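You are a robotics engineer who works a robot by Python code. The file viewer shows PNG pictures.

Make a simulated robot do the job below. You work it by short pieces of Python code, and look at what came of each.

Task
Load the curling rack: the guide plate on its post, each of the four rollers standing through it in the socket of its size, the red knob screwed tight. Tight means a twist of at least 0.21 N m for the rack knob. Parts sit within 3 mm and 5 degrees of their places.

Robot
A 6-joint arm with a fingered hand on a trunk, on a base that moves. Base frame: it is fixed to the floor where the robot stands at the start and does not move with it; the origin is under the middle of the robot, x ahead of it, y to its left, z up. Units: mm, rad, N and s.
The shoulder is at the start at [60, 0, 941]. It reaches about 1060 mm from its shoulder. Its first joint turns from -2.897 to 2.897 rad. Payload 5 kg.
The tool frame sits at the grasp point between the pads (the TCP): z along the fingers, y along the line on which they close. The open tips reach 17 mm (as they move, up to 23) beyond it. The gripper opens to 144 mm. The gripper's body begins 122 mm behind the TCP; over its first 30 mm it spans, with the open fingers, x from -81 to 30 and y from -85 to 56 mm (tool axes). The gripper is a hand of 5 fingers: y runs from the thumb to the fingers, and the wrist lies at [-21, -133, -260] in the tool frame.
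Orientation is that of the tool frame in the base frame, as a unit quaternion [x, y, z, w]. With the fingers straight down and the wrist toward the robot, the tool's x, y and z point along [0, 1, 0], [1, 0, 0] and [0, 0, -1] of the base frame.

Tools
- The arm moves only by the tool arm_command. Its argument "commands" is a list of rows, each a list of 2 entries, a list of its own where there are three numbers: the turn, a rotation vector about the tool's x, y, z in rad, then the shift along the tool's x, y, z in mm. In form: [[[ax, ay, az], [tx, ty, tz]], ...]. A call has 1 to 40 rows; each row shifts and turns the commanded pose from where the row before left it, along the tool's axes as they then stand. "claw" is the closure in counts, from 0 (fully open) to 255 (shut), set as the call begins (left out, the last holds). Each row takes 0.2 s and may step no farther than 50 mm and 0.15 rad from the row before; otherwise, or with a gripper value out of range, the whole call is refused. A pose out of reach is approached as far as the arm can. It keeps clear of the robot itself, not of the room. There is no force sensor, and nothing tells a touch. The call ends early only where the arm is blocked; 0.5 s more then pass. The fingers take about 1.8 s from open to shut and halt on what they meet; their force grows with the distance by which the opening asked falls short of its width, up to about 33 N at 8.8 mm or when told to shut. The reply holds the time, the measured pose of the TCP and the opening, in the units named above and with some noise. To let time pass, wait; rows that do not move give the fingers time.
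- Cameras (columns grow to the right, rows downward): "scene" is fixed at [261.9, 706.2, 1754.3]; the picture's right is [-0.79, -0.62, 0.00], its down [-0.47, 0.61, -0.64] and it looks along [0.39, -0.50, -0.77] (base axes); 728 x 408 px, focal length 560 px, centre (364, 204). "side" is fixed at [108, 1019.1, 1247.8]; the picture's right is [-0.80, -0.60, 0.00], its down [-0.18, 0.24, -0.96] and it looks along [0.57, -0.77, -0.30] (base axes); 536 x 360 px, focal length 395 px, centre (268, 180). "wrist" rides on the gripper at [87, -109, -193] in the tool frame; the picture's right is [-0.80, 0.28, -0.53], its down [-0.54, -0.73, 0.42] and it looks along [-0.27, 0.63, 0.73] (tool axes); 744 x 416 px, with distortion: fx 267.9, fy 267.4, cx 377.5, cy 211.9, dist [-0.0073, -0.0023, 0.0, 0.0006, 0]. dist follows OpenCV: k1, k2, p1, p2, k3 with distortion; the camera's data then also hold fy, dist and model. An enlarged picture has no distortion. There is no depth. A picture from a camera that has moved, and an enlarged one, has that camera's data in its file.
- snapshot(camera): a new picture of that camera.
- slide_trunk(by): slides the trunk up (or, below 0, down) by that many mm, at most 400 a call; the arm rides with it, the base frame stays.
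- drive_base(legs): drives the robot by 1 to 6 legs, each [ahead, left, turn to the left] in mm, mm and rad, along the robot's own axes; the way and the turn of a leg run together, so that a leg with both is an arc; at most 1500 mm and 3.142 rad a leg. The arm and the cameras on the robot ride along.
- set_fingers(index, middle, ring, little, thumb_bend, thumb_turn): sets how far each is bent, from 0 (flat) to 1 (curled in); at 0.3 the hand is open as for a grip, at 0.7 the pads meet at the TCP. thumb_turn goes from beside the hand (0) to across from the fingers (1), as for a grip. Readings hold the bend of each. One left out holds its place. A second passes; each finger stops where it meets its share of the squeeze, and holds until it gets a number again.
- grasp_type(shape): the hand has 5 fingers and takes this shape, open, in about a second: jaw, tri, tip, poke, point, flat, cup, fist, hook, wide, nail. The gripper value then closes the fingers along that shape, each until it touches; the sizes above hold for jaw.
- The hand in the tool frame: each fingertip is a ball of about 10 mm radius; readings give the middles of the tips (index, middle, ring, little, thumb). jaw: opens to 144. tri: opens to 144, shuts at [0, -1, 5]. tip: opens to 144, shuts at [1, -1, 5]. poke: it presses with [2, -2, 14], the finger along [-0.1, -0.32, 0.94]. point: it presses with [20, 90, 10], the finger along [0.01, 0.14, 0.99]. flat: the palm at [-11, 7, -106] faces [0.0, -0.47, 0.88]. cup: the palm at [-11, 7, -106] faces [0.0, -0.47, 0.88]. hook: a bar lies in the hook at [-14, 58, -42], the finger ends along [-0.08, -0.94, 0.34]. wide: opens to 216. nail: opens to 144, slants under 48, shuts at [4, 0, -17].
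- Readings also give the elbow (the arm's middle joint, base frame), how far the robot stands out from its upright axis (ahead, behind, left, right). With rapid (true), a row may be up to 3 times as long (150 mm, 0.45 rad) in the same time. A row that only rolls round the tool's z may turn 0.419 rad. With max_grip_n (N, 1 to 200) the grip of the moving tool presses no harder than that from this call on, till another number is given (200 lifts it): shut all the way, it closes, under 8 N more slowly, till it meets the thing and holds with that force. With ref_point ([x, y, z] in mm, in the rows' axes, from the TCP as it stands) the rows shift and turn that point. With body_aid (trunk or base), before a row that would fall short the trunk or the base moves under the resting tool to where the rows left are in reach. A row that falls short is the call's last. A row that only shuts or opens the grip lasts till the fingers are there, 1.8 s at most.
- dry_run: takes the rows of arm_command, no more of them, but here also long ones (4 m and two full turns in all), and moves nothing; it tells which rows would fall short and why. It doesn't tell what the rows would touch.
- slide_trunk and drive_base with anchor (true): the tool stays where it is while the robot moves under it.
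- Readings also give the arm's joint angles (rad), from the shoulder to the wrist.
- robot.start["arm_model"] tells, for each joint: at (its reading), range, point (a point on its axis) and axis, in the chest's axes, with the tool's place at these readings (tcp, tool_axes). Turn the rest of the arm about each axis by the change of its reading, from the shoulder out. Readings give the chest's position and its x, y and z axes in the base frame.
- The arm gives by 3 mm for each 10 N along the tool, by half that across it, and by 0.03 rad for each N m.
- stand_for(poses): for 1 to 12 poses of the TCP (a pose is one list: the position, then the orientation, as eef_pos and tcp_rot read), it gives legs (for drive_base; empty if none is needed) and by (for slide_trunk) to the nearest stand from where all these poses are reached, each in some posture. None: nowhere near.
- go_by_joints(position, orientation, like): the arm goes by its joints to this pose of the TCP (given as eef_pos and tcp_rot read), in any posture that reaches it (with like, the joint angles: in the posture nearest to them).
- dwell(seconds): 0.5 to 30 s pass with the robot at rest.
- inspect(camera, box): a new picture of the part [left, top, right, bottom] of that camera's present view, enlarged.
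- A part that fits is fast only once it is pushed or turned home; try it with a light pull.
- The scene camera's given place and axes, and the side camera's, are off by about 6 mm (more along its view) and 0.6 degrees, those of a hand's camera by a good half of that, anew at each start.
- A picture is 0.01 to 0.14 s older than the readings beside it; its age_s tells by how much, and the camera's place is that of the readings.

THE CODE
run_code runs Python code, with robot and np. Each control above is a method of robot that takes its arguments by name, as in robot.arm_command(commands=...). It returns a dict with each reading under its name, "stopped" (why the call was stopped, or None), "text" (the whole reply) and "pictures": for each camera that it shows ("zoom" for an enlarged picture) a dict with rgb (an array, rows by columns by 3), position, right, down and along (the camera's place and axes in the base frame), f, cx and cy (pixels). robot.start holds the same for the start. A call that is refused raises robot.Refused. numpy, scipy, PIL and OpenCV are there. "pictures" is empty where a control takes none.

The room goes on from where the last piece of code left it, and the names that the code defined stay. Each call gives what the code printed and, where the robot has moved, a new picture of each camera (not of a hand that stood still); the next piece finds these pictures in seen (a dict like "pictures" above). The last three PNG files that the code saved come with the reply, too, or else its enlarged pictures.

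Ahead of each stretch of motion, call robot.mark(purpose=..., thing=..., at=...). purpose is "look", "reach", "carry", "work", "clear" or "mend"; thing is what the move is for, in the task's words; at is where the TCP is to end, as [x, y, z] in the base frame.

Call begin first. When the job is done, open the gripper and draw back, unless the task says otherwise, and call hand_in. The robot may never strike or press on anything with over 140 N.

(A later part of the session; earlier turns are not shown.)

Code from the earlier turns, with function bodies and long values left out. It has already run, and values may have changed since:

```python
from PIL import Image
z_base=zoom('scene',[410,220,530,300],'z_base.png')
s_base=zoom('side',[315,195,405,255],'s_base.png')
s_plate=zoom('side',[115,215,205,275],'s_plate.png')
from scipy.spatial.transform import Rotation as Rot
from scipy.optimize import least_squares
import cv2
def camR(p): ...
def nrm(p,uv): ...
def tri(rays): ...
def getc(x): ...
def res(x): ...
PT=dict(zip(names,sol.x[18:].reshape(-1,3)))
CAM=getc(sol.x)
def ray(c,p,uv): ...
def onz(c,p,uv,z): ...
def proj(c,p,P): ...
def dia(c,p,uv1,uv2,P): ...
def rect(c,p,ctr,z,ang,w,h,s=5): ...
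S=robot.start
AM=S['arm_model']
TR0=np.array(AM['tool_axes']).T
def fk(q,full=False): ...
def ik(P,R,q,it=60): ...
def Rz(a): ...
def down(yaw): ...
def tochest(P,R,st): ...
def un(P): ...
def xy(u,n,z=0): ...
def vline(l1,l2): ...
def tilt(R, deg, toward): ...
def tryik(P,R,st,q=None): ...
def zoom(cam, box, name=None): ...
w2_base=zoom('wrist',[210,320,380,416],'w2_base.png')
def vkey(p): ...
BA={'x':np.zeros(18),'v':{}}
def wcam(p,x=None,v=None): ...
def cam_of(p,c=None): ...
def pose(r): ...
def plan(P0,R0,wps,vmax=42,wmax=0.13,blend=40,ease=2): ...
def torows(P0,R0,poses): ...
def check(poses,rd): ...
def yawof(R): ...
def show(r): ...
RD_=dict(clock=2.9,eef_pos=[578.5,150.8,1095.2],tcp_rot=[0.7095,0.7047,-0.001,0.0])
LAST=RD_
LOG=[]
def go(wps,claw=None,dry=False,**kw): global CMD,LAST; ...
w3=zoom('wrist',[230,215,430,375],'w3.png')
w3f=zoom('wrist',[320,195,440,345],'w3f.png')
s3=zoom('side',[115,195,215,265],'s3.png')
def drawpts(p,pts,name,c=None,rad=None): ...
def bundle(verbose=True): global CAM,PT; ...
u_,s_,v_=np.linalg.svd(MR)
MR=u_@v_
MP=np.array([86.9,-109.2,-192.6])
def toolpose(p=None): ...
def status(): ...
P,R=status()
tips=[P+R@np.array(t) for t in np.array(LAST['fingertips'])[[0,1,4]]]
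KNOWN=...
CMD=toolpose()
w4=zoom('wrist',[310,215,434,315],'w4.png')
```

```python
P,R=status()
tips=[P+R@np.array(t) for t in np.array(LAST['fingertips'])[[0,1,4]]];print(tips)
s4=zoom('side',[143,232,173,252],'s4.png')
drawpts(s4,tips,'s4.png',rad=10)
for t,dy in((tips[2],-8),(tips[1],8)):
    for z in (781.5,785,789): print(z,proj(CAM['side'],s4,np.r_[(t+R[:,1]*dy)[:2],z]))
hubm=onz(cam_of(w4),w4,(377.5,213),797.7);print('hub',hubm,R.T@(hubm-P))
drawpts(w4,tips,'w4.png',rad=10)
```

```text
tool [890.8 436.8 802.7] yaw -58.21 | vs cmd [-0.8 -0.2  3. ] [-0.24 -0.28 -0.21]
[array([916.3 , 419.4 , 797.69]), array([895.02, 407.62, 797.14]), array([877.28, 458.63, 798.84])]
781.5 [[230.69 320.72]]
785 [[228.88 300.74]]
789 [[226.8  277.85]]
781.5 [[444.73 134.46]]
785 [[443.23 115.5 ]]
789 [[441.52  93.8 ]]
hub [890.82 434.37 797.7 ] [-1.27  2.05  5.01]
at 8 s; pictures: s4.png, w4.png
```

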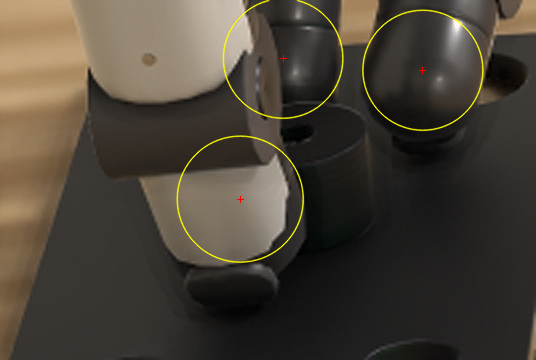

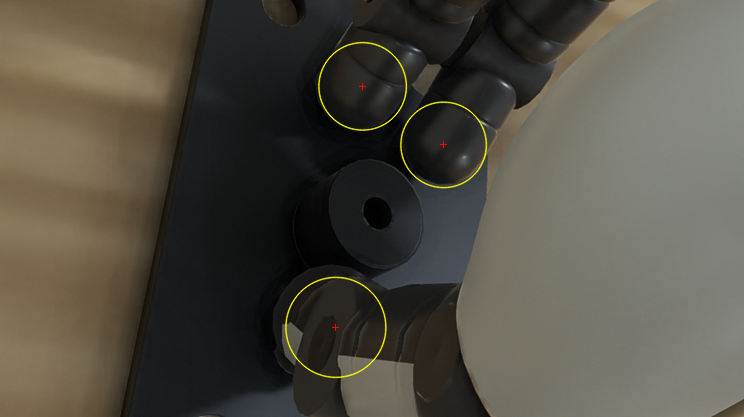

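```python
w4b=zoom('wrist',[280,190,430,370],'w4b.png')
w4c=zoom('wrist',[290,300,414,370],'w4c.png')
w4d=zoom('wrist',[290,185,414,255],'w4d.png')
for p in(w4b,w4c,w4d): print({n:proj(cam_of(p),p,PT[n]).round(1).tolist()[0] for n in('P1','P3','P4','Q2','Q3','Q4','hub')})
```

```text
{'P1': [327.4, 13.4], 'P3': [461.1, 395.5], 'P4': [256.1, 366.0], 'Q2': [423.4, 336.1], 'Q3': [316.6, 316.0], 'Q4': [358.2, 62.0], 'hub': [408.9, 177.1]}
{'P1': [275.5, -615.4], 'P3': [617.8, 362.8], 'P4': [92.8, 287.3], 'Q2': [521.4, 210.8], 'Q3': [247.7, 159.2], 'Q4': [354.4, -491.1], 'hub': [484.2, -196.3]}
{'P1': [274.1, 64.6], 'P3': [618.9, 1050.0], 'P4': [90.1, 973.9], 'Q2': [521.7, 896.8], 'Q3': [246.1, 844.8], 'Q4': [353.6, 189.9], 'hub': [484.3, 486.7]}
at 8 s; pictures: w4b.png, w4c.png, w4d.png
```

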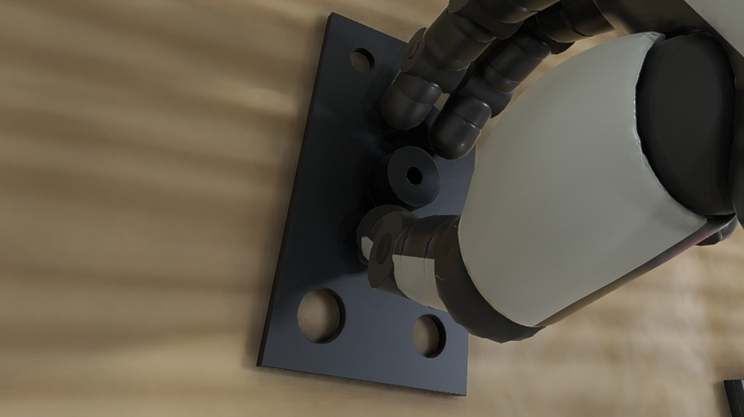

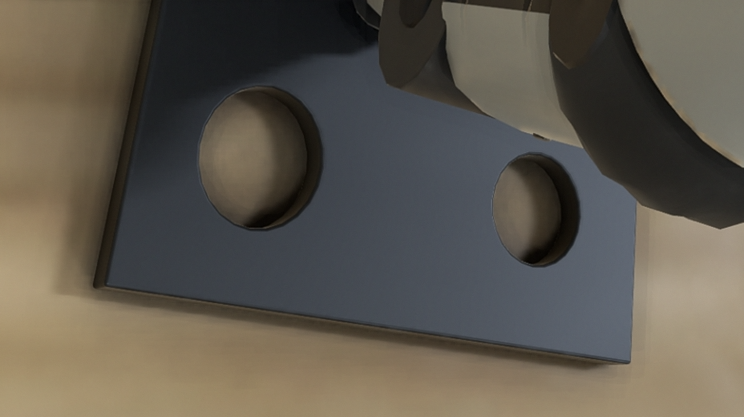

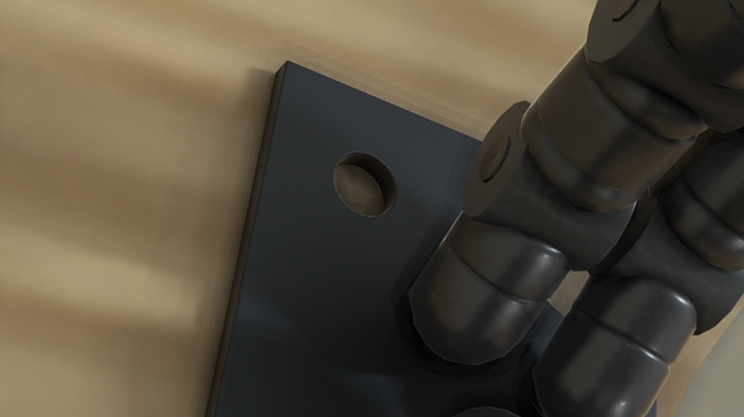

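```python
def pnp(items,cam0):
    def res(x):
        cm=(cam0[0]+x[:3],Rot.from_rotvec(x[3:]).as_matrix()@cam0[1])
        return np.concatenate([proj(cm,p,P)[0]-uv for p,uv,P in items])
    s=least_squares(res,np.zeros(6),x_scale='jac');return (cam0[0]+s.x[:3],Rot.from_rotvec(s.x[3:]).as_matrix()@cam0[1]),s
it=[(w4c,(107,286),PT['P4']),(w4c,(630.5,360),PT['P3']),(w4c,(261,158),PT['Q3']),(w4c,(536,210),PT['Q2']),(w4d,(288,61),PT['P1']),(w4d,(365.5,184.5),PT['Q4']),(w4,(377.5,213),PT['hub'])]
cm0=cam_of(w4);cm,s=pnp(it,cm0);print(s.fun,s.x[:3],np.degrees(s.x[3:]))
dR=cm[1]@cm0[1].T;print('tool by plate',cm[0]+dR@(P-cm0[0]),'reported',P)
sA=zoom('side',[115,215,205,275]);d=np.abs(sA['rgb'].astype(int)-s_plate['rgb']).max(2)
Image.fromarray(np.vstack([sA['rgb'][200:300],s_plate['rgb'][200:300],np.dstack([np.clip(d*4,0,255).astype(np.uint8)]*3)[200:300]])).resize((1072,600)).save('d.png')
q=np.array(LAST['joint angles']);M=np.array(LAST['chest axes']).T;c_=np.array(LAST['chest position'])
for cmd,rd in LOG:
    p_,r_=fk(np.array(rd['joint angles']));print(np.array(rd['chest position'])+np.array(rd['chest axes']).T@p_,rd['eef_pos'],rd['chest position'],rd['chest axes'])
```

```text
[ 0.   -0.04  0.86  0.87  0.4  -0.4  -1.12 -1.18 -1.12 -1.18  1.18  1.16 -0.36  1.15] [ 1.68 -1.04 -0.35] [ 0.6   0.21 -0.07]
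tool by plate [891.6  437.83 800.92] reported [890.8 436.8 802.7]
[894.18 434.9  873.14] [896.0, 434.9, 873.2] [96.0, 252.2, 941.0] [[1.0, -0.006, -0.0017], [0.006, 1.0, -0.0012], [0.0017, 0.0012, 1.0]]
[890.25 435.46 803.1 ] [890.6, 436.6, 802.0] [95.8, 252.2, 941.0] [[1.0, -0.006, -0.0015], [0.006, 1.0, -0.0012], [0.0015, 0.0011, 1.0]]
at 8 s; pictures: d.png
```

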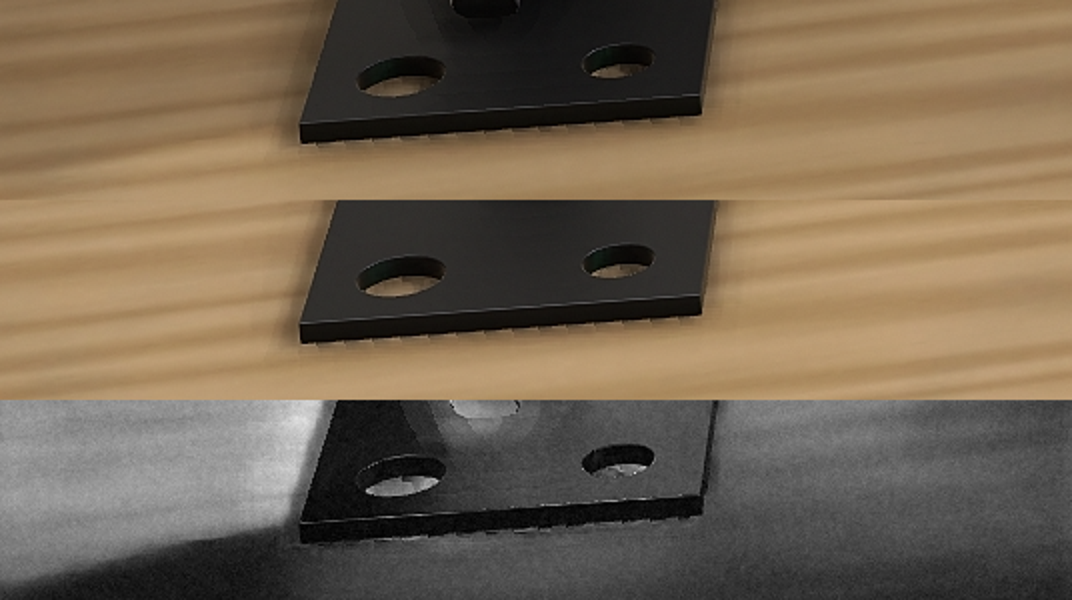

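```python
def grip(claw,n=None,rows=1):
    global LAST
    kw={} if n is None else dict(max_grip_n=n)
    r=robot.arm_command(commands=[[[0,0,0],[0,0,0]]]*rows,claw=int(claw),**kw);LAST=r;show(r);LOG.append((CMD,{k:v for k,v in r.items() if k!='pictures'}));return r
grip(255,18);status()
w5=zoom('wrist',[310,215,434,315],'w5.png');s5=zoom('side',[135,222,185,262],'s5.png')
```

```text
t 9.7 stopped None P [891.6 436.7 802.8] yaw -58.31 z [0.0038, 0.0011, -1.0] w 10.8 q [-0.424, 0.892, 0.0, 0.939, -1.114, 1.518, 1.182]
  tips [[11.9, 13.9, 6.6], [-11.3, 17.4, 6.7], [-34.3, -10.3, -81.1], [-51.2, -11.4, -89.3], [-0.3, -20.4, 4.6]] bend [0.67, 0.66, 0.96, 0.97, 0.67, 1.0]
tool [892.15 436.35 802.48] yaw -58.01 | vs cmd [ 0.55 -0.65  2.78] [ 0.03 -0.18 -0.01]
at 10 s; pictures: scene, wrist, side, w5.png, s5.png
```

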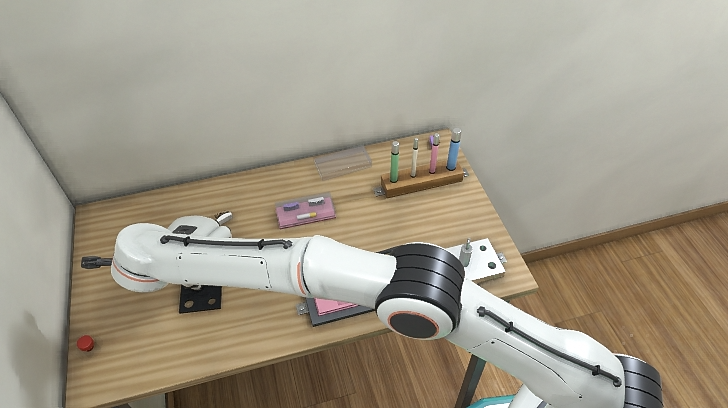

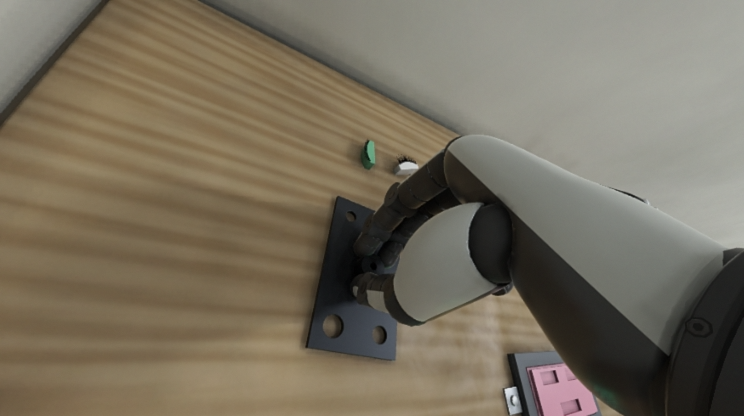

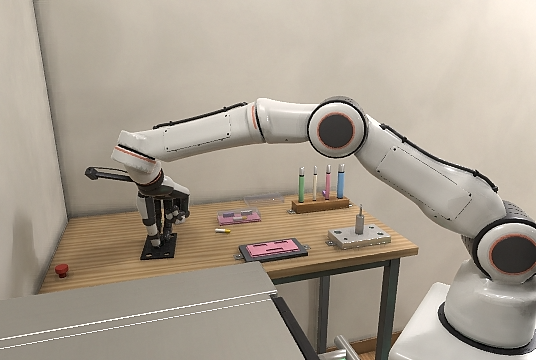

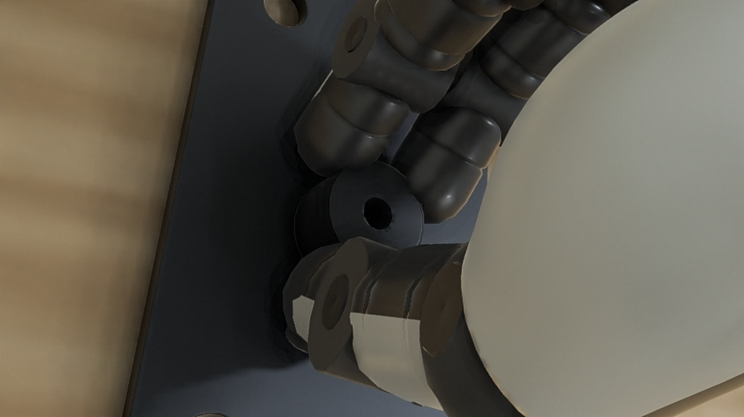

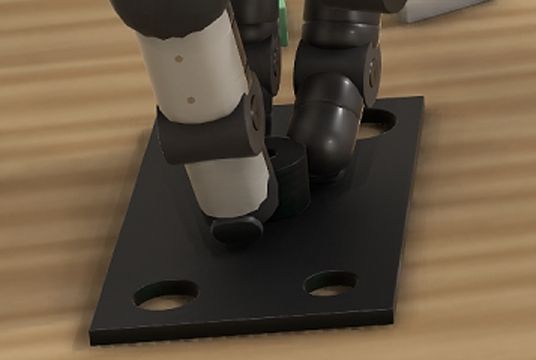

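```python
robot.mark(purpose='carry',thing='guide plate',at=[494,88,869])
r=go([([888,435,850],down(-57))],vmax=18)
status()
w6=zoom('wrist',[280,185,430,370],'w6.png');s6=zoom('side',[115,195,205,265],'s6.png')
```

```text
rows 4 ik err 0.03 max dq 0.03 q end [-0.42  0.85  0.    0.9  -1.13  1.59  1.08] q4 range 0.9 0.93
t 11.1 stopped None P [886.1 435.6 850.5] yaw -57.23 z [-0.0008, -0.0044, -1.0] w 10.7 q [-0.422, 0.84, 0.0, 0.915, -1.133, 1.588, 1.089]
  tips [[12.6, 14.3, 5.4], [-12.1, 15.9, 6.3], [-36.6, -7.4, -93.5], [-51.8, -7.9, -100.0], [0.3, -17.2, 3.9]] bend [0.68, 0.67, 1.0, 1.0, 0.67, 1.0]
  err [-1.9  0.6  0.5] [-0.25  0.04 -0.23]
tool [888.13 434.35 850.29] yaw -57.07 | vs cmd [ 0.13 -0.65  0.29] [-0.17 -0.06 -0.07]
at 11 s; pictures: scene, wrist, side, w6.png, s6.png
```

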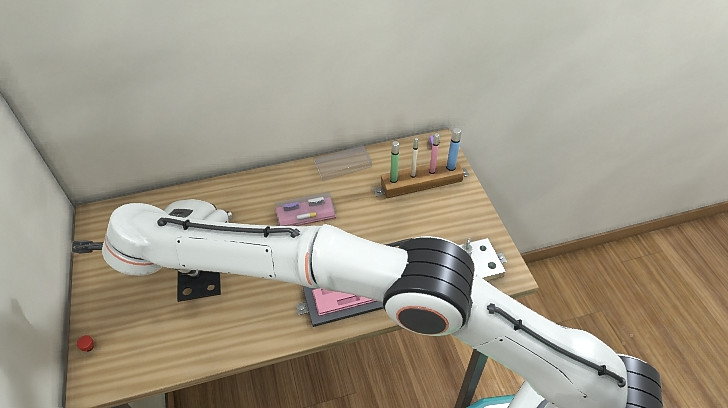

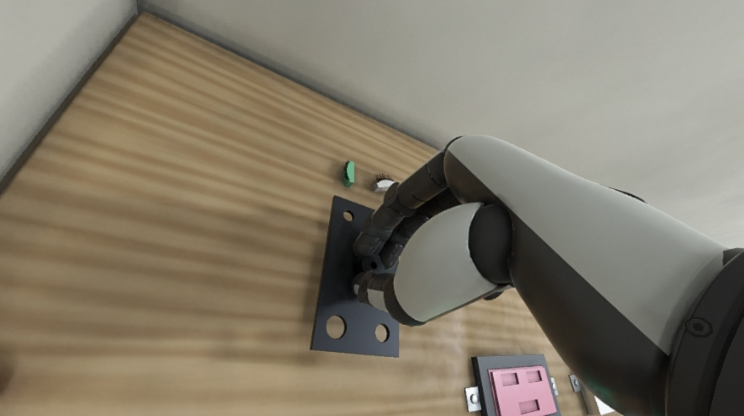

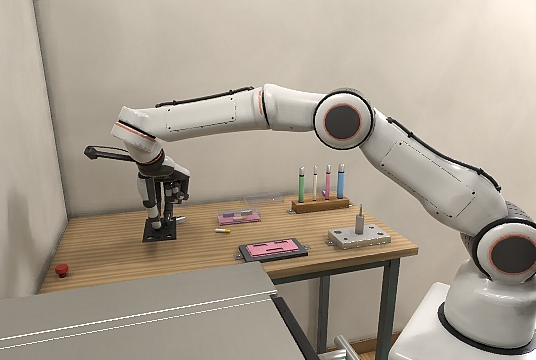

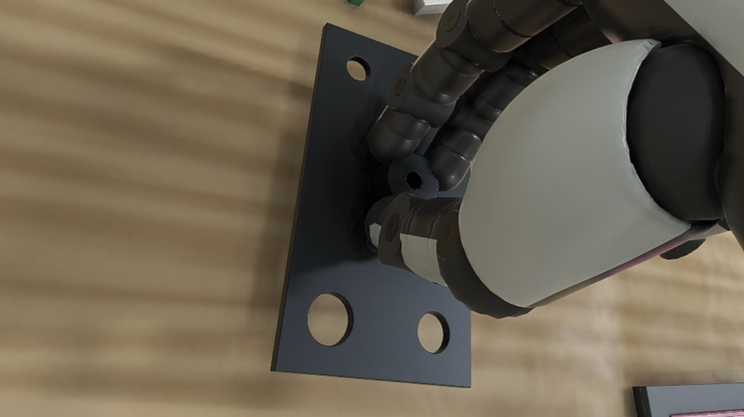

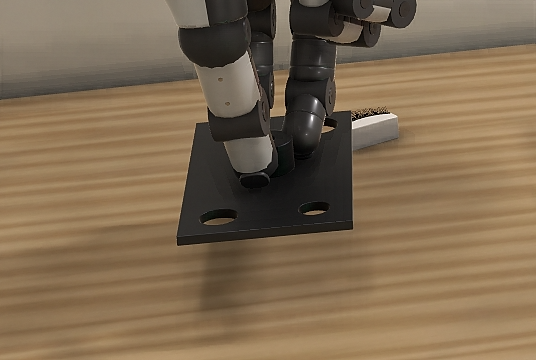

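```python
from scipy.ndimage import map_coordinates,gaussian_filter
def circ(c,r,n=40,a0=0,a1=360):
    t=np.radians(np.linspace(a0,a1,n,endpoint=(a1-a0<360)));return np.c_[c[0]+r*np.cos(t),c[1]+r*np.sin(t),np.full(n,c[2])],np.c_[-np.sin(t),np.cos(t),0*t]
def seg(a,b,n=30):
    a=np.array(a,float);b=np.array(b,float);t=np.linspace(0.04,0.96,n)[:,None];return a+(b-a)*t,np.tile((b-a)/np.linalg.norm(b-a),(n,1))
def cat(L): return np.vstack([l[0] for l in L]),np.vstack([l[1] for l in L])
HXY={1:(52,-22),2:(-52,-22),3:(-52,22),4:(52,22)};RR={1:10,2:6.5,3:8,4:5}
PC={'P1':(70,40,0),'P2':(70,-40,0),'P3':(-70,-40,0),'P4':(-70,40,0),'hub':(0,0,16)};PC.update({'Q%d'%k:v+(0,) for k,v in HXY.items()})
PLATE=cat([circ(HXY[k]+(0,),RR[k]+1.25,30) for k in HXY]+[seg(PC[a_],PC[b_]) for a_,b_ in(('P1','P2'),('P2','P3'),('P3','P4'),('P4','P1'))]+[circ((0,0,16),3.75,16)])
BC={'A':(72,-43,0),'B':(-72,-43,0),'C':(-72,43,0),'D':(72,43,0),'post':(0,0,50),'stud':(0,0,82)};BC.update({'H%d'%k:v+(0,) for k,v in HXY.items()})
BASE=cat([circ(HXY[k]+(0,),RR[k]+0.75,30) for k in HXY]+[seg(BC[a_],BC[b_]) for a_,b_ in(('A','B'),('B','C'),('C','D'),('D','A'))])
def edges(p,cm,X,T,rng,thr=2.0):
    if 'g' not in p: p['g']=gaussian_filter(p['rgb'].astype(float),(0.8,0.8,0))
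    uv=proj(cm,p,X);t=proj(cm,p,X+0.05*T)-uv;n=np.c_[-t[:,1],t[:,0]];n/=np.linalg.norm(n,axis=1)[:,None]+1e-9
    s=np.arange(-rng-1,rng+1.01,0.5);H,W=p['g'].shape[:2];tt=np.c_[n[:,1],-n[:,0]]
    prof=0
    for k in(-1.5,0,1.5):
        G=uv[:,None,:]+k*tt[:,None,:]+s[None,:,None]*n[:,None,:]-0.5
        prof=prof+np.stack([map_coordinates(p['g'][...,c],[G[...,1],G[...,0]],order=1,mode='nearest') for c in range(3)],-1)/3
    g=np.linalg.norm(prof[:,2:]-prof[:,:-2],axis=2);ss=s[1:-1]
    pk=(g[:,1:-1]>=g[:,2:])&(g[:,1:-1]>=g[:,:-2]);sc=np.where(pk,np.minimum(g[:,1:-1],25)*np.exp(-0.5*(ss[1:-1]/(rng*0.8))**2),0)
    i=sc.argmax(1)+1;j=np.arange(len(X));d=(g[j,i-1]-g[j,i+1])/(2*(g[j,i-1]-2*g[j,i]+g[j,i+1])-1e-9)
    off=ss[i]+0.5*np.clip(d,-1,1);ok=(sc.max(1)>thr)&(uv[:,0]>3)&(uv[:,0]<W-3)&(uv[:,1]>3)&(uv[:,1]<H-3)
    return uv+off[:,None]*n,n,ok
def apply(T,x): return T[0]+x[:3],Rot.from_rotvec(x[3:]).as_matrix()@T[1]
def fitpts(items,T0,free=range(6)):
    free=list(free)
    def full(y): x=np.zeros(6);x[free]=y;return x
    def res(y):
        t,R=apply(T0,full(y));return np.concatenate([proj(cm,p,t+R@np.array(X,float))[0]-uv for p,cm,uv,X in items])
    s=least_squares(res,np.zeros(len(free)),x_scale='jac');return apply(T0,full(s.x)),s.fun
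def fitedges(views,model,T0,rngs=(4,3,2),free=range(6),name=None):
    free=list(free);T=T0
    def full(y): x=np.zeros(6);x[free]=y;return x
    for rng in rngs:
        D=[]
        for v in views:
            p,cm=v[:2];X,Tn=v[2] if len(v)>2 else model
            e,n,ok=edges(p,cm,X@T[1].T+T[0],Tn@T[1].T,rng);D.append((p,cm,X[ok],e[ok],n[ok]))
        def res(y):
            t,R=apply(T,full(y));return np.concatenate([((proj(cm,p,X@R.T+t)-e)*n).sum(1) for p,cm,X,e,n in D if len(X)])
        s=least_squares(res,np.zeros(len(free)),loss='cauchy',f_scale=0.6,x_scale=[[1,1,1,.01,.01,.01][i] for i in free]);T=apply(T,full(s.x))
    print('edge fit: n',len(s.fun),'inl',(np.abs(s.fun)<1).sum(),'med',np.median(np.abs(s.fun)).round(2))
    if name:
        ims=[]
        for v in views:
            p,cm=v[:2];X,Tn=v[2] if len(v)>2 else model
            im=np.clip((p['rgb']/255.)**0.7*255,0,255).astype(np.uint8).copy()
            for uv in proj(cm,p,X@T[1].T+T[0]):
                if abs(uv).max()<3000: cv2.circle(im,tuple(np.round((uv-0.5)*8).astype(int)),7,(255,0,0),-1,cv2.LINE_AA,3)
            ims.append(np.pad(im,((0,0),(0,744-im.shape[1]),(0,0))))
        Image.fromarray(np.vstack(ims)).save(name)
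    return T
def desc(T):
    t,R=T;return 'pos %s yaw %.2f tilt(x,y deg) %s'%(t,np.degrees(np.arctan2(R[1,0],R[0,0])),np.degrees(R[:2,2]))
def wtool(p,Ttool):
    """true wrist camera pose for a given tool pose"""
    P,R=Ttool;Rc=R@MR;x=BA['x'];return P+R@MP+Rc@x[12:15],Rc@Rot.from_rotvec(x[15:18]).as_matrix()
w6a=zoom('wrist',[290,300,414,370]);w6b=zoom('wrist',[290,185,414,255]);w6c=zoom('wrist',[310,230,434,300])
cw=wtool(w6,CMD)
T0=(np.array([888,435,831.]),Rz(np.radians(-43.5)))
T,e=fitpts([(w6,cw,uv,PC[n]) for n,uv in dict(P1=(328,24),P4=(276,371),P3=(471,386),Q4=(358.5,69),Q3=(330,320),Q2=(433.5,333),hub=(414,181)).items()],T0);print(desc(T),e)
T=fitedges([(w6a,cw),(w6b,cw),(w6c,cw)],PLATE,T,rngs=(6,4,2),name='fit.png');print(desc(T))
T2,e=fitpts([(s6,CAM['side'],uv,PC[n]) for n,uv in dict(P1=(196,123),P2=(351,111),P4=(177,237),P3=(353,222),Q3=(218.5,217.5),Q2=(315,208.5)).items()],T0);print('side',desc(T2),e)
T2=fitedges([(s6,CAM['side'])],PLATE,T2,rngs=(2,2),name='fit2.png');print(desc(T2))
```

```text
pos [888.16 432.33 829.13] yaw -40.07 tilt(x,y deg) [-0.11  0.68] [-0.67 -0.63 -0.72  0.37 -0.17  0.85  0.6   0.61  1.28 -0.87  0.16 -1.15 -0.49  0.83]
edge fit: n 194 inl 154 med 0.23
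pos [888.63 433.45 830.82] yaw -40.46 tilt(x,y deg) [ 0.22 -0.48]
side pos [886.72 434.86 829.83] yaw -40.27 tilt(x,y deg) [-0.22 -0.28] [-0.05 -0.09  0.05  0.05 -0.27  0.13  0.25 -0.41  0.56 -0.22 -0.55  0.55]
edge fit: n 202 inl 171 med 0.23
pos [888.41 433.61 829.11] yaw -40.41 tilt(x,y deg) [-0.11  0.01]
at 11 s; pictures: fit.png, fit2.png
```

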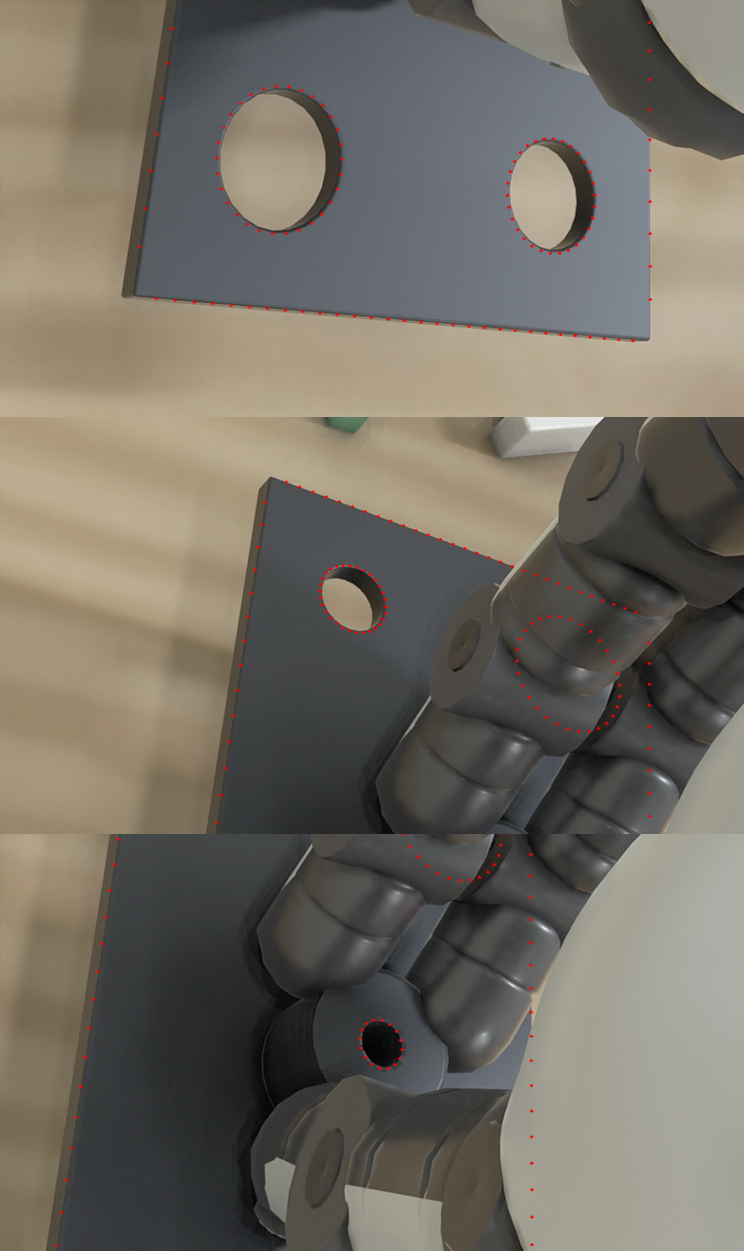

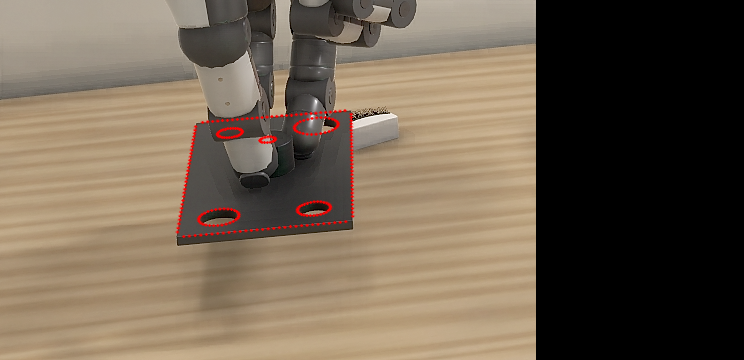

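```python
PIN=(CMD[1].T@(np.array([888.5,433.5,830.0])-CMD[0]),CMD[1].T@Rz(np.radians(-40.42)));print(PIN[0])
def for_obj(Tin,pos,Robj):
    R=Robj@Tin[1].T;return np.array(pos)-R@Tin[0],R
tgt=for_obj(PIN,[493.6,88.4,897],Rz(np.radians(54.2)));print(tgt[0],yawof(tgt[1]))
wp=[([830,385,925],down(-42)),(tgt[0]+[25,22,10],down(32)),tgt]
go(wp,dry=True)
r=go(wp,vmax=38,wmax=0.11);status()
sc7=zoom('scene',[410,195,530,300],'sc7.png');s7=zoom('side',[315,175,405,255],'s7.png');w7=zoom('wrist',[250,185,430,370],'w7.png')
```

```text
[-0.4   1.53 20.  ]
[492.15  87.78 917.  ] 37.620000000000005
Traceback (most recent call last):
  File "code16", line 9, in go
    ps=plan(CMD[0],CMD[1],wps,**pk);check(ps,LAST)
                                    ~~~~~^^^^^^^^^
  File "code15", line 83, in check
    q2,e,sv=ik(M.T@(p-c),M.T@r,q);out.append((e,np.abs(q2-q).max(),q2));q=q2
            ~~^^^^^^^^^^^^^^^^^^^
  File "code9", line 22, in ik
    p,r,ax,pt=fk(q,True)
              ~~^^^^^^^^
  File "code9", line 16, in fk
    P=R@T0+t
      ~^~~
ValueError: setting an array element with a sequence. The requested array has an inhomogeneous shape after 2 dimensions. The detected shape was (2, 3) + inhomogeneous part.
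at 11 s; pictures: none, as the robot has not moved
```

```python
def fk(q,full=False,_JP=np.array(AM['point']),_JA=np.array(AM['axis']),_Q0=np.array(AM['at']),_T0=np.array(AM['tcp']),_TR=np.array(AM['tool_axes']).T):
    R=np.eye(3);t=np.zeros(3);ax=[];pt=[]
    for i in (0,1,3,4,5,6):
        a=R@_JA[i]/np.linalg.norm(_JA[i]);p=R@_JP[i]+t;ax.append(a);pt.append(p)
        Ri=Rot.from_rotvec(a*(q[i]-_Q0[i])).as_matrix()
        R=Ri@R;t=Ri@(t-p)+p
    P=R@_T0+t
    if full: return P,R@_TR,np.array(ax),np.array(pt)
    return P,R@_TR
go(wp,dry=True,vmax=38,wmax=0.11)
r=go(wp,vmax=38,wmax=0.11);status()
sc7=zoom('scene',[410,195,530,300],'sc7.png');s7=zoom('side',[315,175,405,255],'s7.png');w7=zoom('wrist',[250,185,430,370],'w7.png')
```

```text
rows 18 ik err 0.05 max dq 0.37 q end [ 0.82 -0.21  0.    2.17  0.28  1.44 -2.15] q4 range 0.98 2.21
every row is in reach
fingertips at the last pose, as now bent (base frame): [[492.0, 109.0, 913.0], [509.0, 90.0, 912.0], [505.0, 58.0, 1011.0], [514.0, 45.0, 1018.0], [474.0, 80.0, 914.0]]
rows 18 ik err 0.05 max dq 0.37 q end [ 0.82 -0.21  0.    2.17  0.28  1.44 -2.15] q4 range 0.98 2.21
t 15.7 stopped None P [489.2  90.7 917.6] yaw 37.28 z [0.0009, -0.0027, -1.0] w 10.5 q [0.812, -0.234, 0.0, 2.182, 0.284, 1.431, -2.14]
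  tips [[12.7, 13.8, 6.6], [-12.1, 15.9, 6.3], [-35.8, -5.7, -93.1], [-51.8, -7.9, -100.0], [-0.8, -18.8, 3.5]] bend [0.68, 0.67, 1.0, 1.0, 0.67, 1.0]
  err [-2.95  2.92  0.6 ] [-0.15 -0.05 -0.34]
tool [488.62  91.4  918.63] yaw 37.37 | vs cmd [-3.53  3.62  1.63] [-0.15 -0.17 -0.25]
at 16 s; pictures: scene, wrist, side, sc7.png, s7.png, w7.png
```

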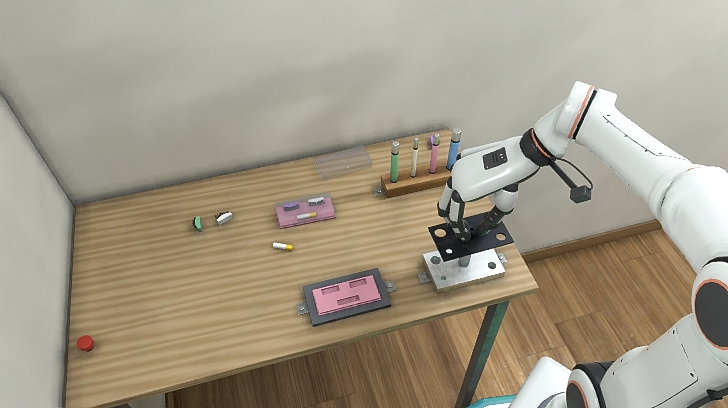

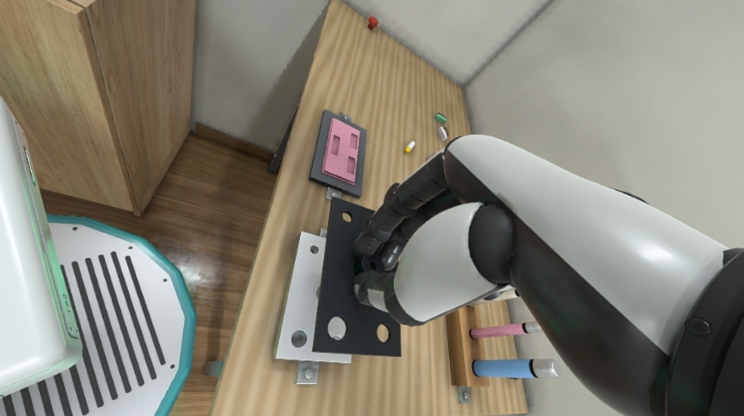

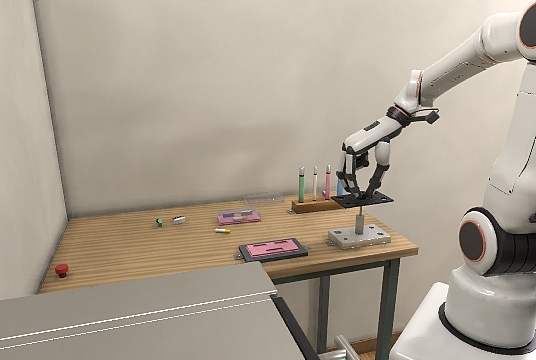

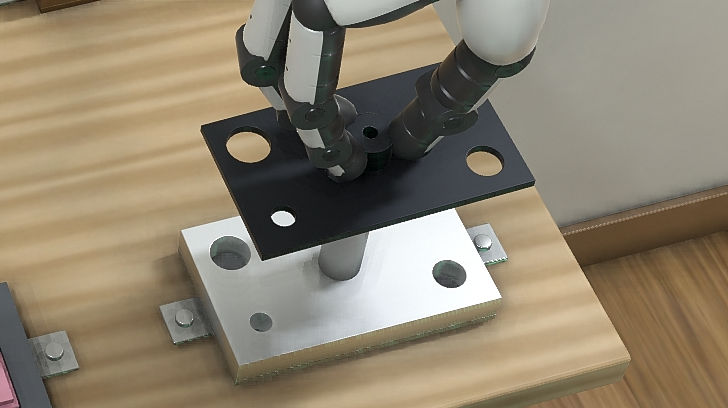

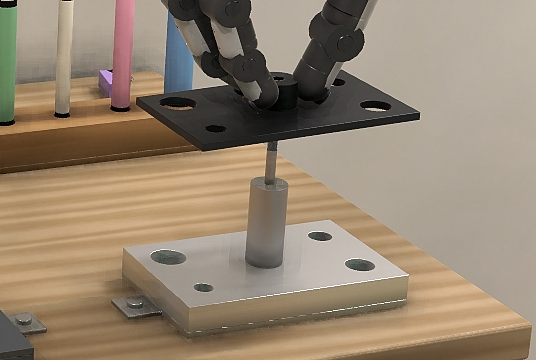

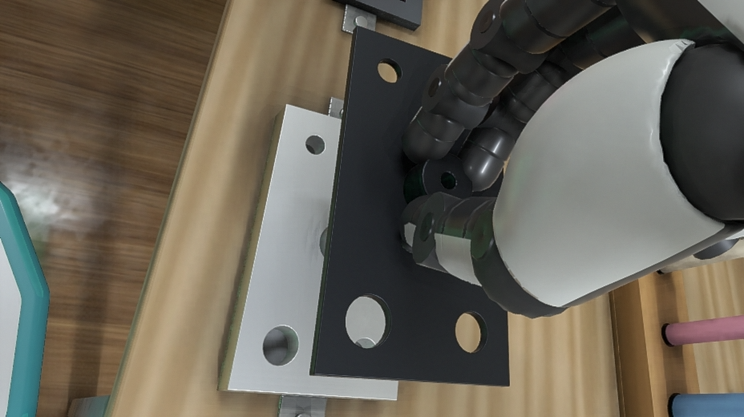

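```python
TB=(np.r_[PT['post'][:2],np.mean([PT['H%d'%k][2] for k in HXY])],Rz(np.radians(54.2)))
z_base['cam']='scene';s_base['cam']='side'
POSTTOP=circ((0,0,50),11,24)
TB=fitedges([(z_base,CAM['scene']),(s_base,CAM['side'])],BASE,TB,rngs=(3,2,2),free=(0,1,2,5),name='fit.png');print(desc(TB))
for c,p in(('scene',z_base),('side',s_base)):
    T=fitedges([(p,CAM[c])],BASE,TB,rngs=(2,2),free=(0,1,5));print(c,desc(T))
    print(' post,stud',proj(CAM[c],p,np.array([TB[0]+[0,0,50],TB[0]+[0,0,82]])))
sc7a=zoom('scene',[415,203,536,271]);s7a=zoom('side',[318,180,408,240])
Tp=(CMD[0]+[-3.2,3.2,1]+CMD[1]@PIN[0],Rz(np.radians(54)))
Tp,e=fitpts([(sc7,CAM['scene'],uv,PC[n]) for n,uv in dict(P2=(201,125),P1=(263,257),P4=(535,180),Q1=(248.5,145),Q4=(283,216),Q3=(485.5,161),hub=(370.5,132.5)).items()]+[(s7,CAM['side'],uv,PC[n]) for n,uv in dict(P2=(137,98),P1=(202,143),P4=(421,113),Q1=(178,103),Q4=(216,129),Q3=(376,105.5)).items()],Tp);print(desc(Tp),e)
Tp=fitedges([(sc7a,CAM['scene']),(s7a,CAM['side'])],PLATE,Tp,rngs=(2.5,2,1.5),name='fit2.png');print(desc(Tp))
```

```text
edge fit: n 475 inl 473 med 0.29
pos [492.58  88.53 797.32] yaw 54.24 tilt(x,y deg) [0. 0.]
edge fit: n 240 inl 239 med 0.36
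scene pos [492.6   88.53 797.32] yaw 54.20 tilt(x,y deg) [0. 0.]
 post,stud [[349.35 145.96]
 [361.26  96.87]]
edge fit: n 235 inl 234 med 0.18
side pos [492.52  88.57 797.32] yaw 54.36 tilt(x,y deg) [0. 0.]
 post,stud [[270.2  125.53]
 [275.31  58.47]]
pos [491.4   91.22 898.17] yaw 54.99 tilt(x,y deg) [0.66 1.04] [ 0.44  0.56  0.24 -0.96  0.88  0.83  0.97 -0.35  1.24 -0.07 -0.6   0.15  0.34  0.69 -1.22 -0.58  0.2   0.88 -0.82 -1.09 -0.35  0.46 -0.94 -0.3
 -1.13  0.15]
edge fit: n 422 inl 332 med 0.49
pos [491.53  91.07 898.15] yaw 55.20 tilt(x,y deg) [0.61 0.88]
at 16 s; pictures: fit.png, fit2.png
```

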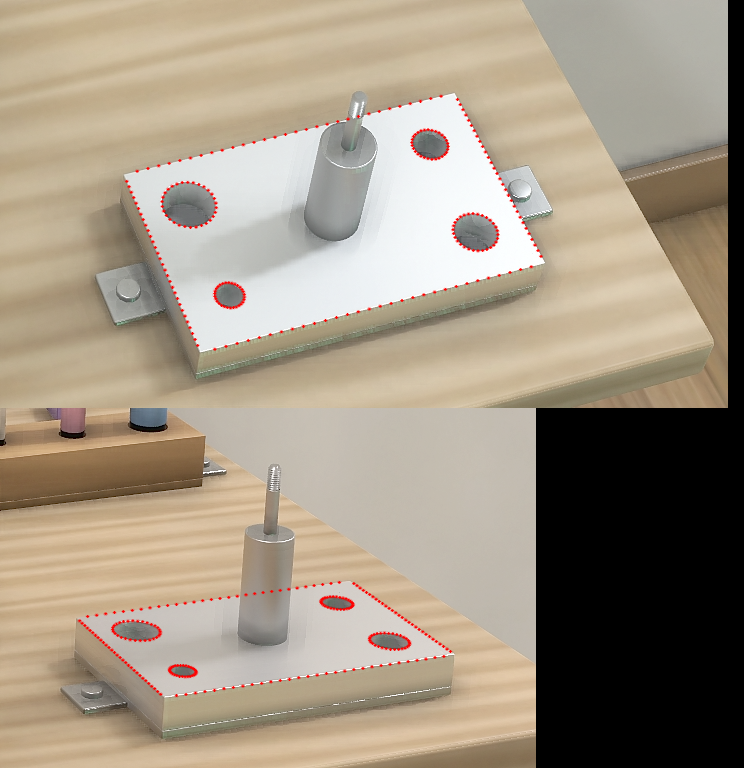

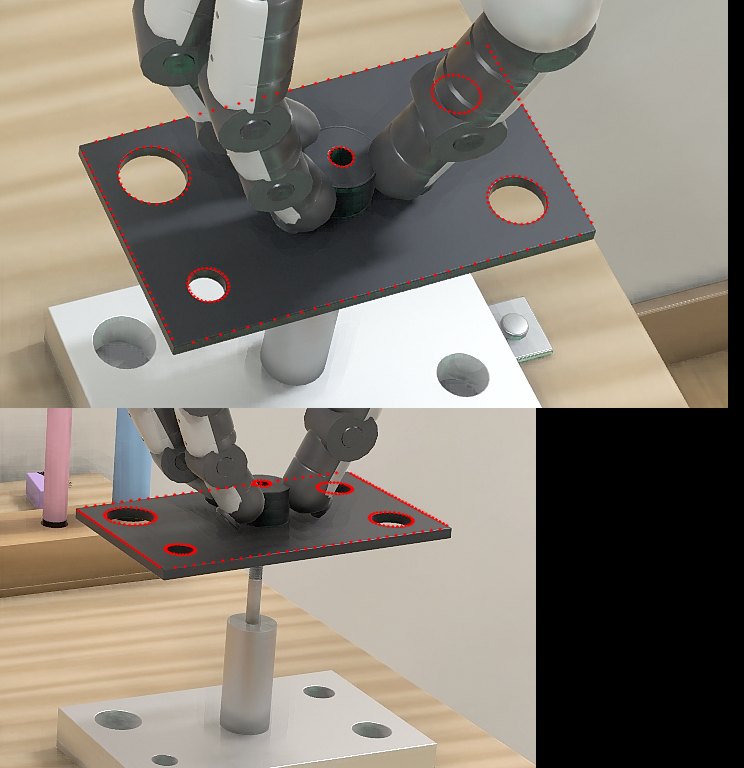

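```python
w7a=zoom('wrist',[265,300,389,370]);w7b=zoom('wrist',[270,190,394,260]);w7c=zoom('wrist',[300,230,424,300]);w7d=zoom('wrist',[300,300,424,370])
cw=wcam(w7,v=np.zeros(6))
Tb,e=fitpts([(w7,cw,uv,BC[n]) for n,uv in dict(D=(287,105),C=(228,390),B=(397,400),H4=(315.5,145),H3=(280.5,345.5)).items()],TB,free=(0,1,2,5));print(desc(Tb),e)
BVIS=cat([circ(HXY[k]+(0,),RR[k]+0.75,30) for k in(3,4)]+[seg(BC['C'],BC['D']),seg(BC['B'],BC['C']),seg(BC['D'],(72,18,0),10)])
Tb=fitedges([(w7a,cw),(w7b,cw),(w7d,cw)],BVIS,Tb,rngs=(4,3,2),free=(0,1,2,5),name='fit.png');print('base by wrist',desc(Tb))
Tq,e=fitpts([(w7,cw,uv,PC[n]) for n,uv in dict(P1=(357,27),P4=(315,374),P3=(510,385),Q4=(390,70.5),Q3=(367.5,321),Q2=(470.5,332.5),hub=(448.5,180)).items()],Tp);print(desc(Tq),e)
Tq=fitedges([(w7d,cw),(w7b,cw),(w7c,cw)],PLATE,Tq,rngs=(4,3,2));print('plate by wrist',desc(Tq))
print('rel wrist',Tq[0]-Tb[0],'rel fixed',Tp[0]-TB[0])
cw2=(cw[0]+TB[0]-Tb[0],cw[1])
Tj=fitedges([(w7d,cw2),(w7b,cw2),(w7c,cw2),(sc7a,CAM['scene']),(s7a,CAM['side'])],PLATE,Tp,rngs=(5,3,2));print('joint',desc(Tj),Tj[0]-TB[0])
```

```text
pos [492.3   88.57 797.2 ] yaw 54.31 tilt(x,y deg) [0. 0.] [-0.42 -0.53 -0.35 -0.16 -0.21  0.19  0.11  0.64  0.83 -0.11]
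edge fit: n 156 inl 156 med 0.29
base by wrist pos [492.06  88.76 797.81] yaw 54.30 tilt(x,y deg) [0. 0.]
pos [490.95  91.53 898.12] yaw 55.13 tilt(x,y deg) [0.55 1.24] [ 0.05 -1.08 -0.79  0.04 -0.25  0.83 -0.23  0.86  1.41 -0.58  0.7  -1.12 -0.91  1.08]
edge fit: n 202 inl 146 med 0.26
plate by wrist pos [490.66  91.42 898.69] yaw 55.21 tilt(x,y deg) [0.6  0.88]
rel wrist [ -1.4    2.66 100.88] rel fixed [ -1.05   2.54 100.84]
edge fit: n 634 inl 479 med 0.53
joint pos [491.24  91.16 898.17] yaw 55.21 tilt(x,y deg) [0.47 0.92] [ -1.34   2.63 100.85]
at 16 s; pictures: fit.png
```

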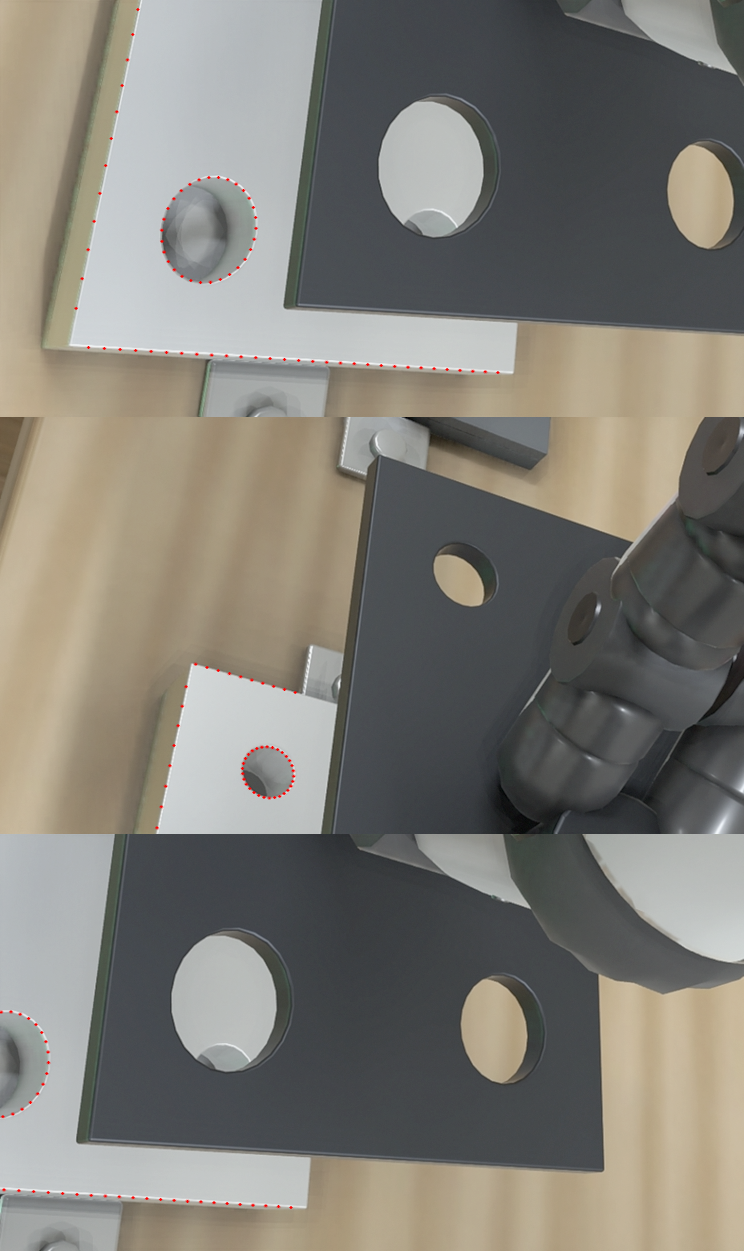

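```python
def best():
    """mean of the three noisy pose sources"""
    P1,R1=pose(LAST);P2,R2=toolpose();M=np.array(LAST['chest axes']).T;p_,r_=fk(np.array(LAST['joint angles']))
    P3=np.array(LAST['chest position'])+M@p_;R3=M@r_
    print('sources',P1,P2,P3)
    return (P1+P2+0.5*P3)/2.5,Rot.from_matrix([R1,R2,R3]).mean().as_matrix()
CMD=best()
def place(Tobj,pos,Robj):
    dR=Robj@Tobj[1].T;return np.array(pos)+dR@(CMD[0]-Tobj[0]),dR@CMD[1]
RB=Rz(np.radians(54.25));BXY=np.array([492.65,88.53,797.32])
t=place(Tj,BXY+[0,0,90],RB);print(t[0],yawof(t[1]))
r=go([t],vmax=6,ease=1)
def meas_plate(Tg,name='fit2.png'):
    a_=zoom('scene',[415,208,536,276]);b_=zoom('side',[318,183,408,243])
    T=fitedges([(a_,CAM['scene']),(b_,CAM['side'])],PLATE,Tg,rngs=(4,3,2,1.5),name=name);print('fixed',desc(T),'rel',T[0]-TB[0]);return T
Tp=meas_plate((BXY+[0,0,90],RB))
```

```text
sources [489.2  90.7 917.6] [488.62  91.4  918.63] [488.72  90.95 919.64]
[490.1   88.12 907.55] 36.336778572170935
rows 2 ik err 0.0 max dq 0.02 q end [ 0.83 -0.21  0.    2.2   0.32  1.41 -2.16] q4 range 2.19 2.2
t 16.6 stopped None P [490.1  87.7 907.5] yaw 36.36 z [0.0108, 0.0125, -0.9999] w 10.5 q [0.827, -0.215, 0.0, 2.201, 0.318, 1.407, -2.157]
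  tips [[12.7, 13.8, 6.6], [-12.1, 15.9, 6.3], [-35.8, -5.7, -93.1], [-51.8, -7.9, -100.0], [-0.8, -18.8, 3.5]] bend [0.68, 0.67, 1.0, 1.0, 0.67, 1.0]
  err [-0.   -0.42 -0.05] [-0.02 -0.01  0.02]
edge fit: n 425 inl 341 med 0.45
fixed pos [492.42  88.53 886.71] yaw 54.44 tilt(x,y deg) [0.14 0.03] rel [-0.16  0.   89.39]
at 17 s; pictures: scene, wrist, side, fit2.png
```

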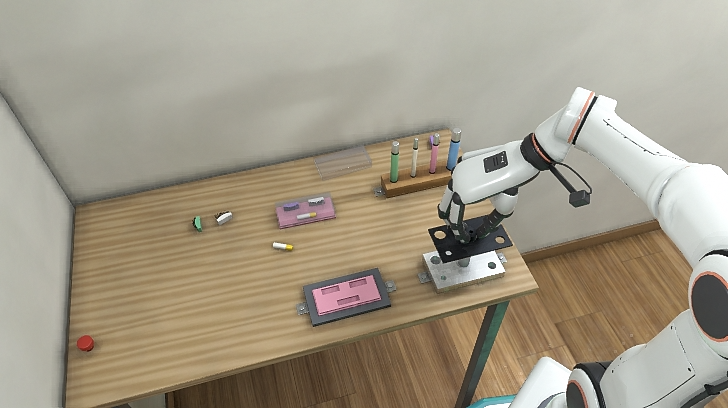

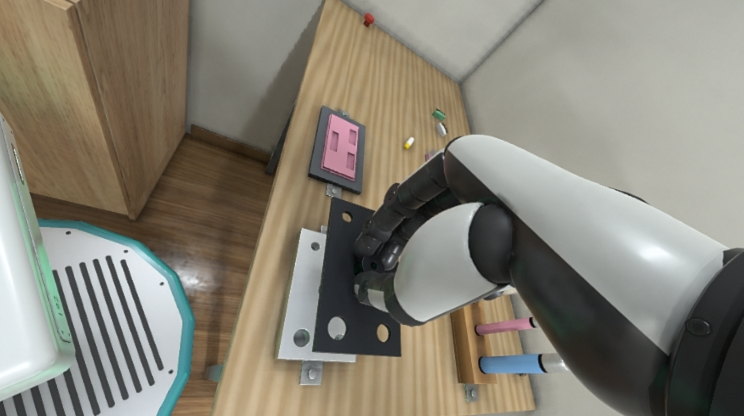

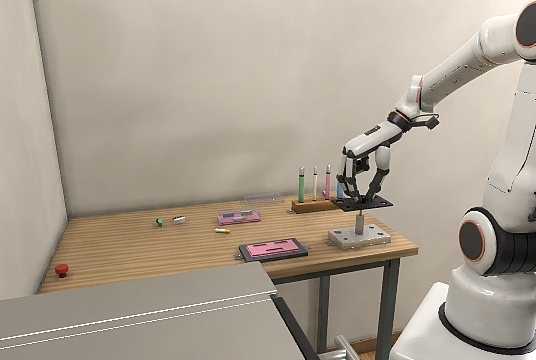

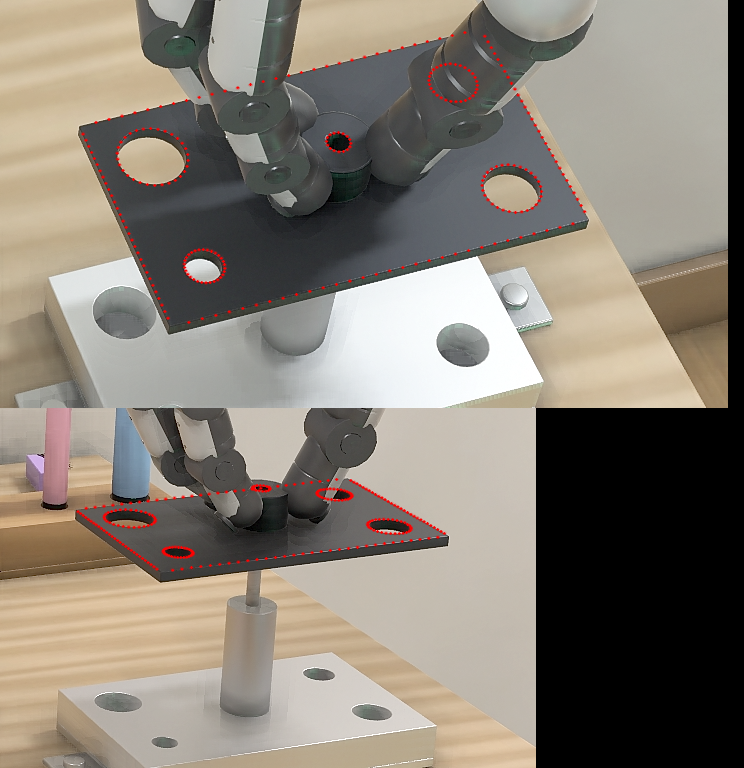

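```python
t=place(Tp,BXY+[0.1,0,78],RB)
r=go([t],vmax=5,ease=1)
Tp=meas_plate((BXY+[0,0,78],RB))
```

```text
rows 4 ik err 0.03 max dq 0.01 q end [ 0.83 -0.2   0.    2.22  0.34  1.37 -2.17] q4 range 2.2 2.22
t 18.1 stopped None P [489.6  88.5 896. ] yaw 36.36 z [0.0081, 0.0116, -0.9999] w 10.2 q [0.826, -0.204, 0.0, 2.218, 0.335, 1.379, -2.169]
  tips [[12.1, 13.4, 4.9], [-12.1, 15.9, 6.3], [-35.8, -5.7, -93.1], [-51.8, -7.9, -100.0], [-0.8, -18.8, 3.5]] bend [0.68, 0.67, 1.0, 1.0, 0.67, 1.0]
  err [-0.77  0.39 -0.16] [-0.11  0.28  0.21]
edge fit: n 424 inl 349 med 0.46
fixed pos [492.17  88.36 875.31] yaw 54.67 tilt(x,y deg) [ 0.05 -0.21] rel [-0.42 -0.17 77.99]
at 18 s; pictures: scene, wrist, side, fit2.png
```

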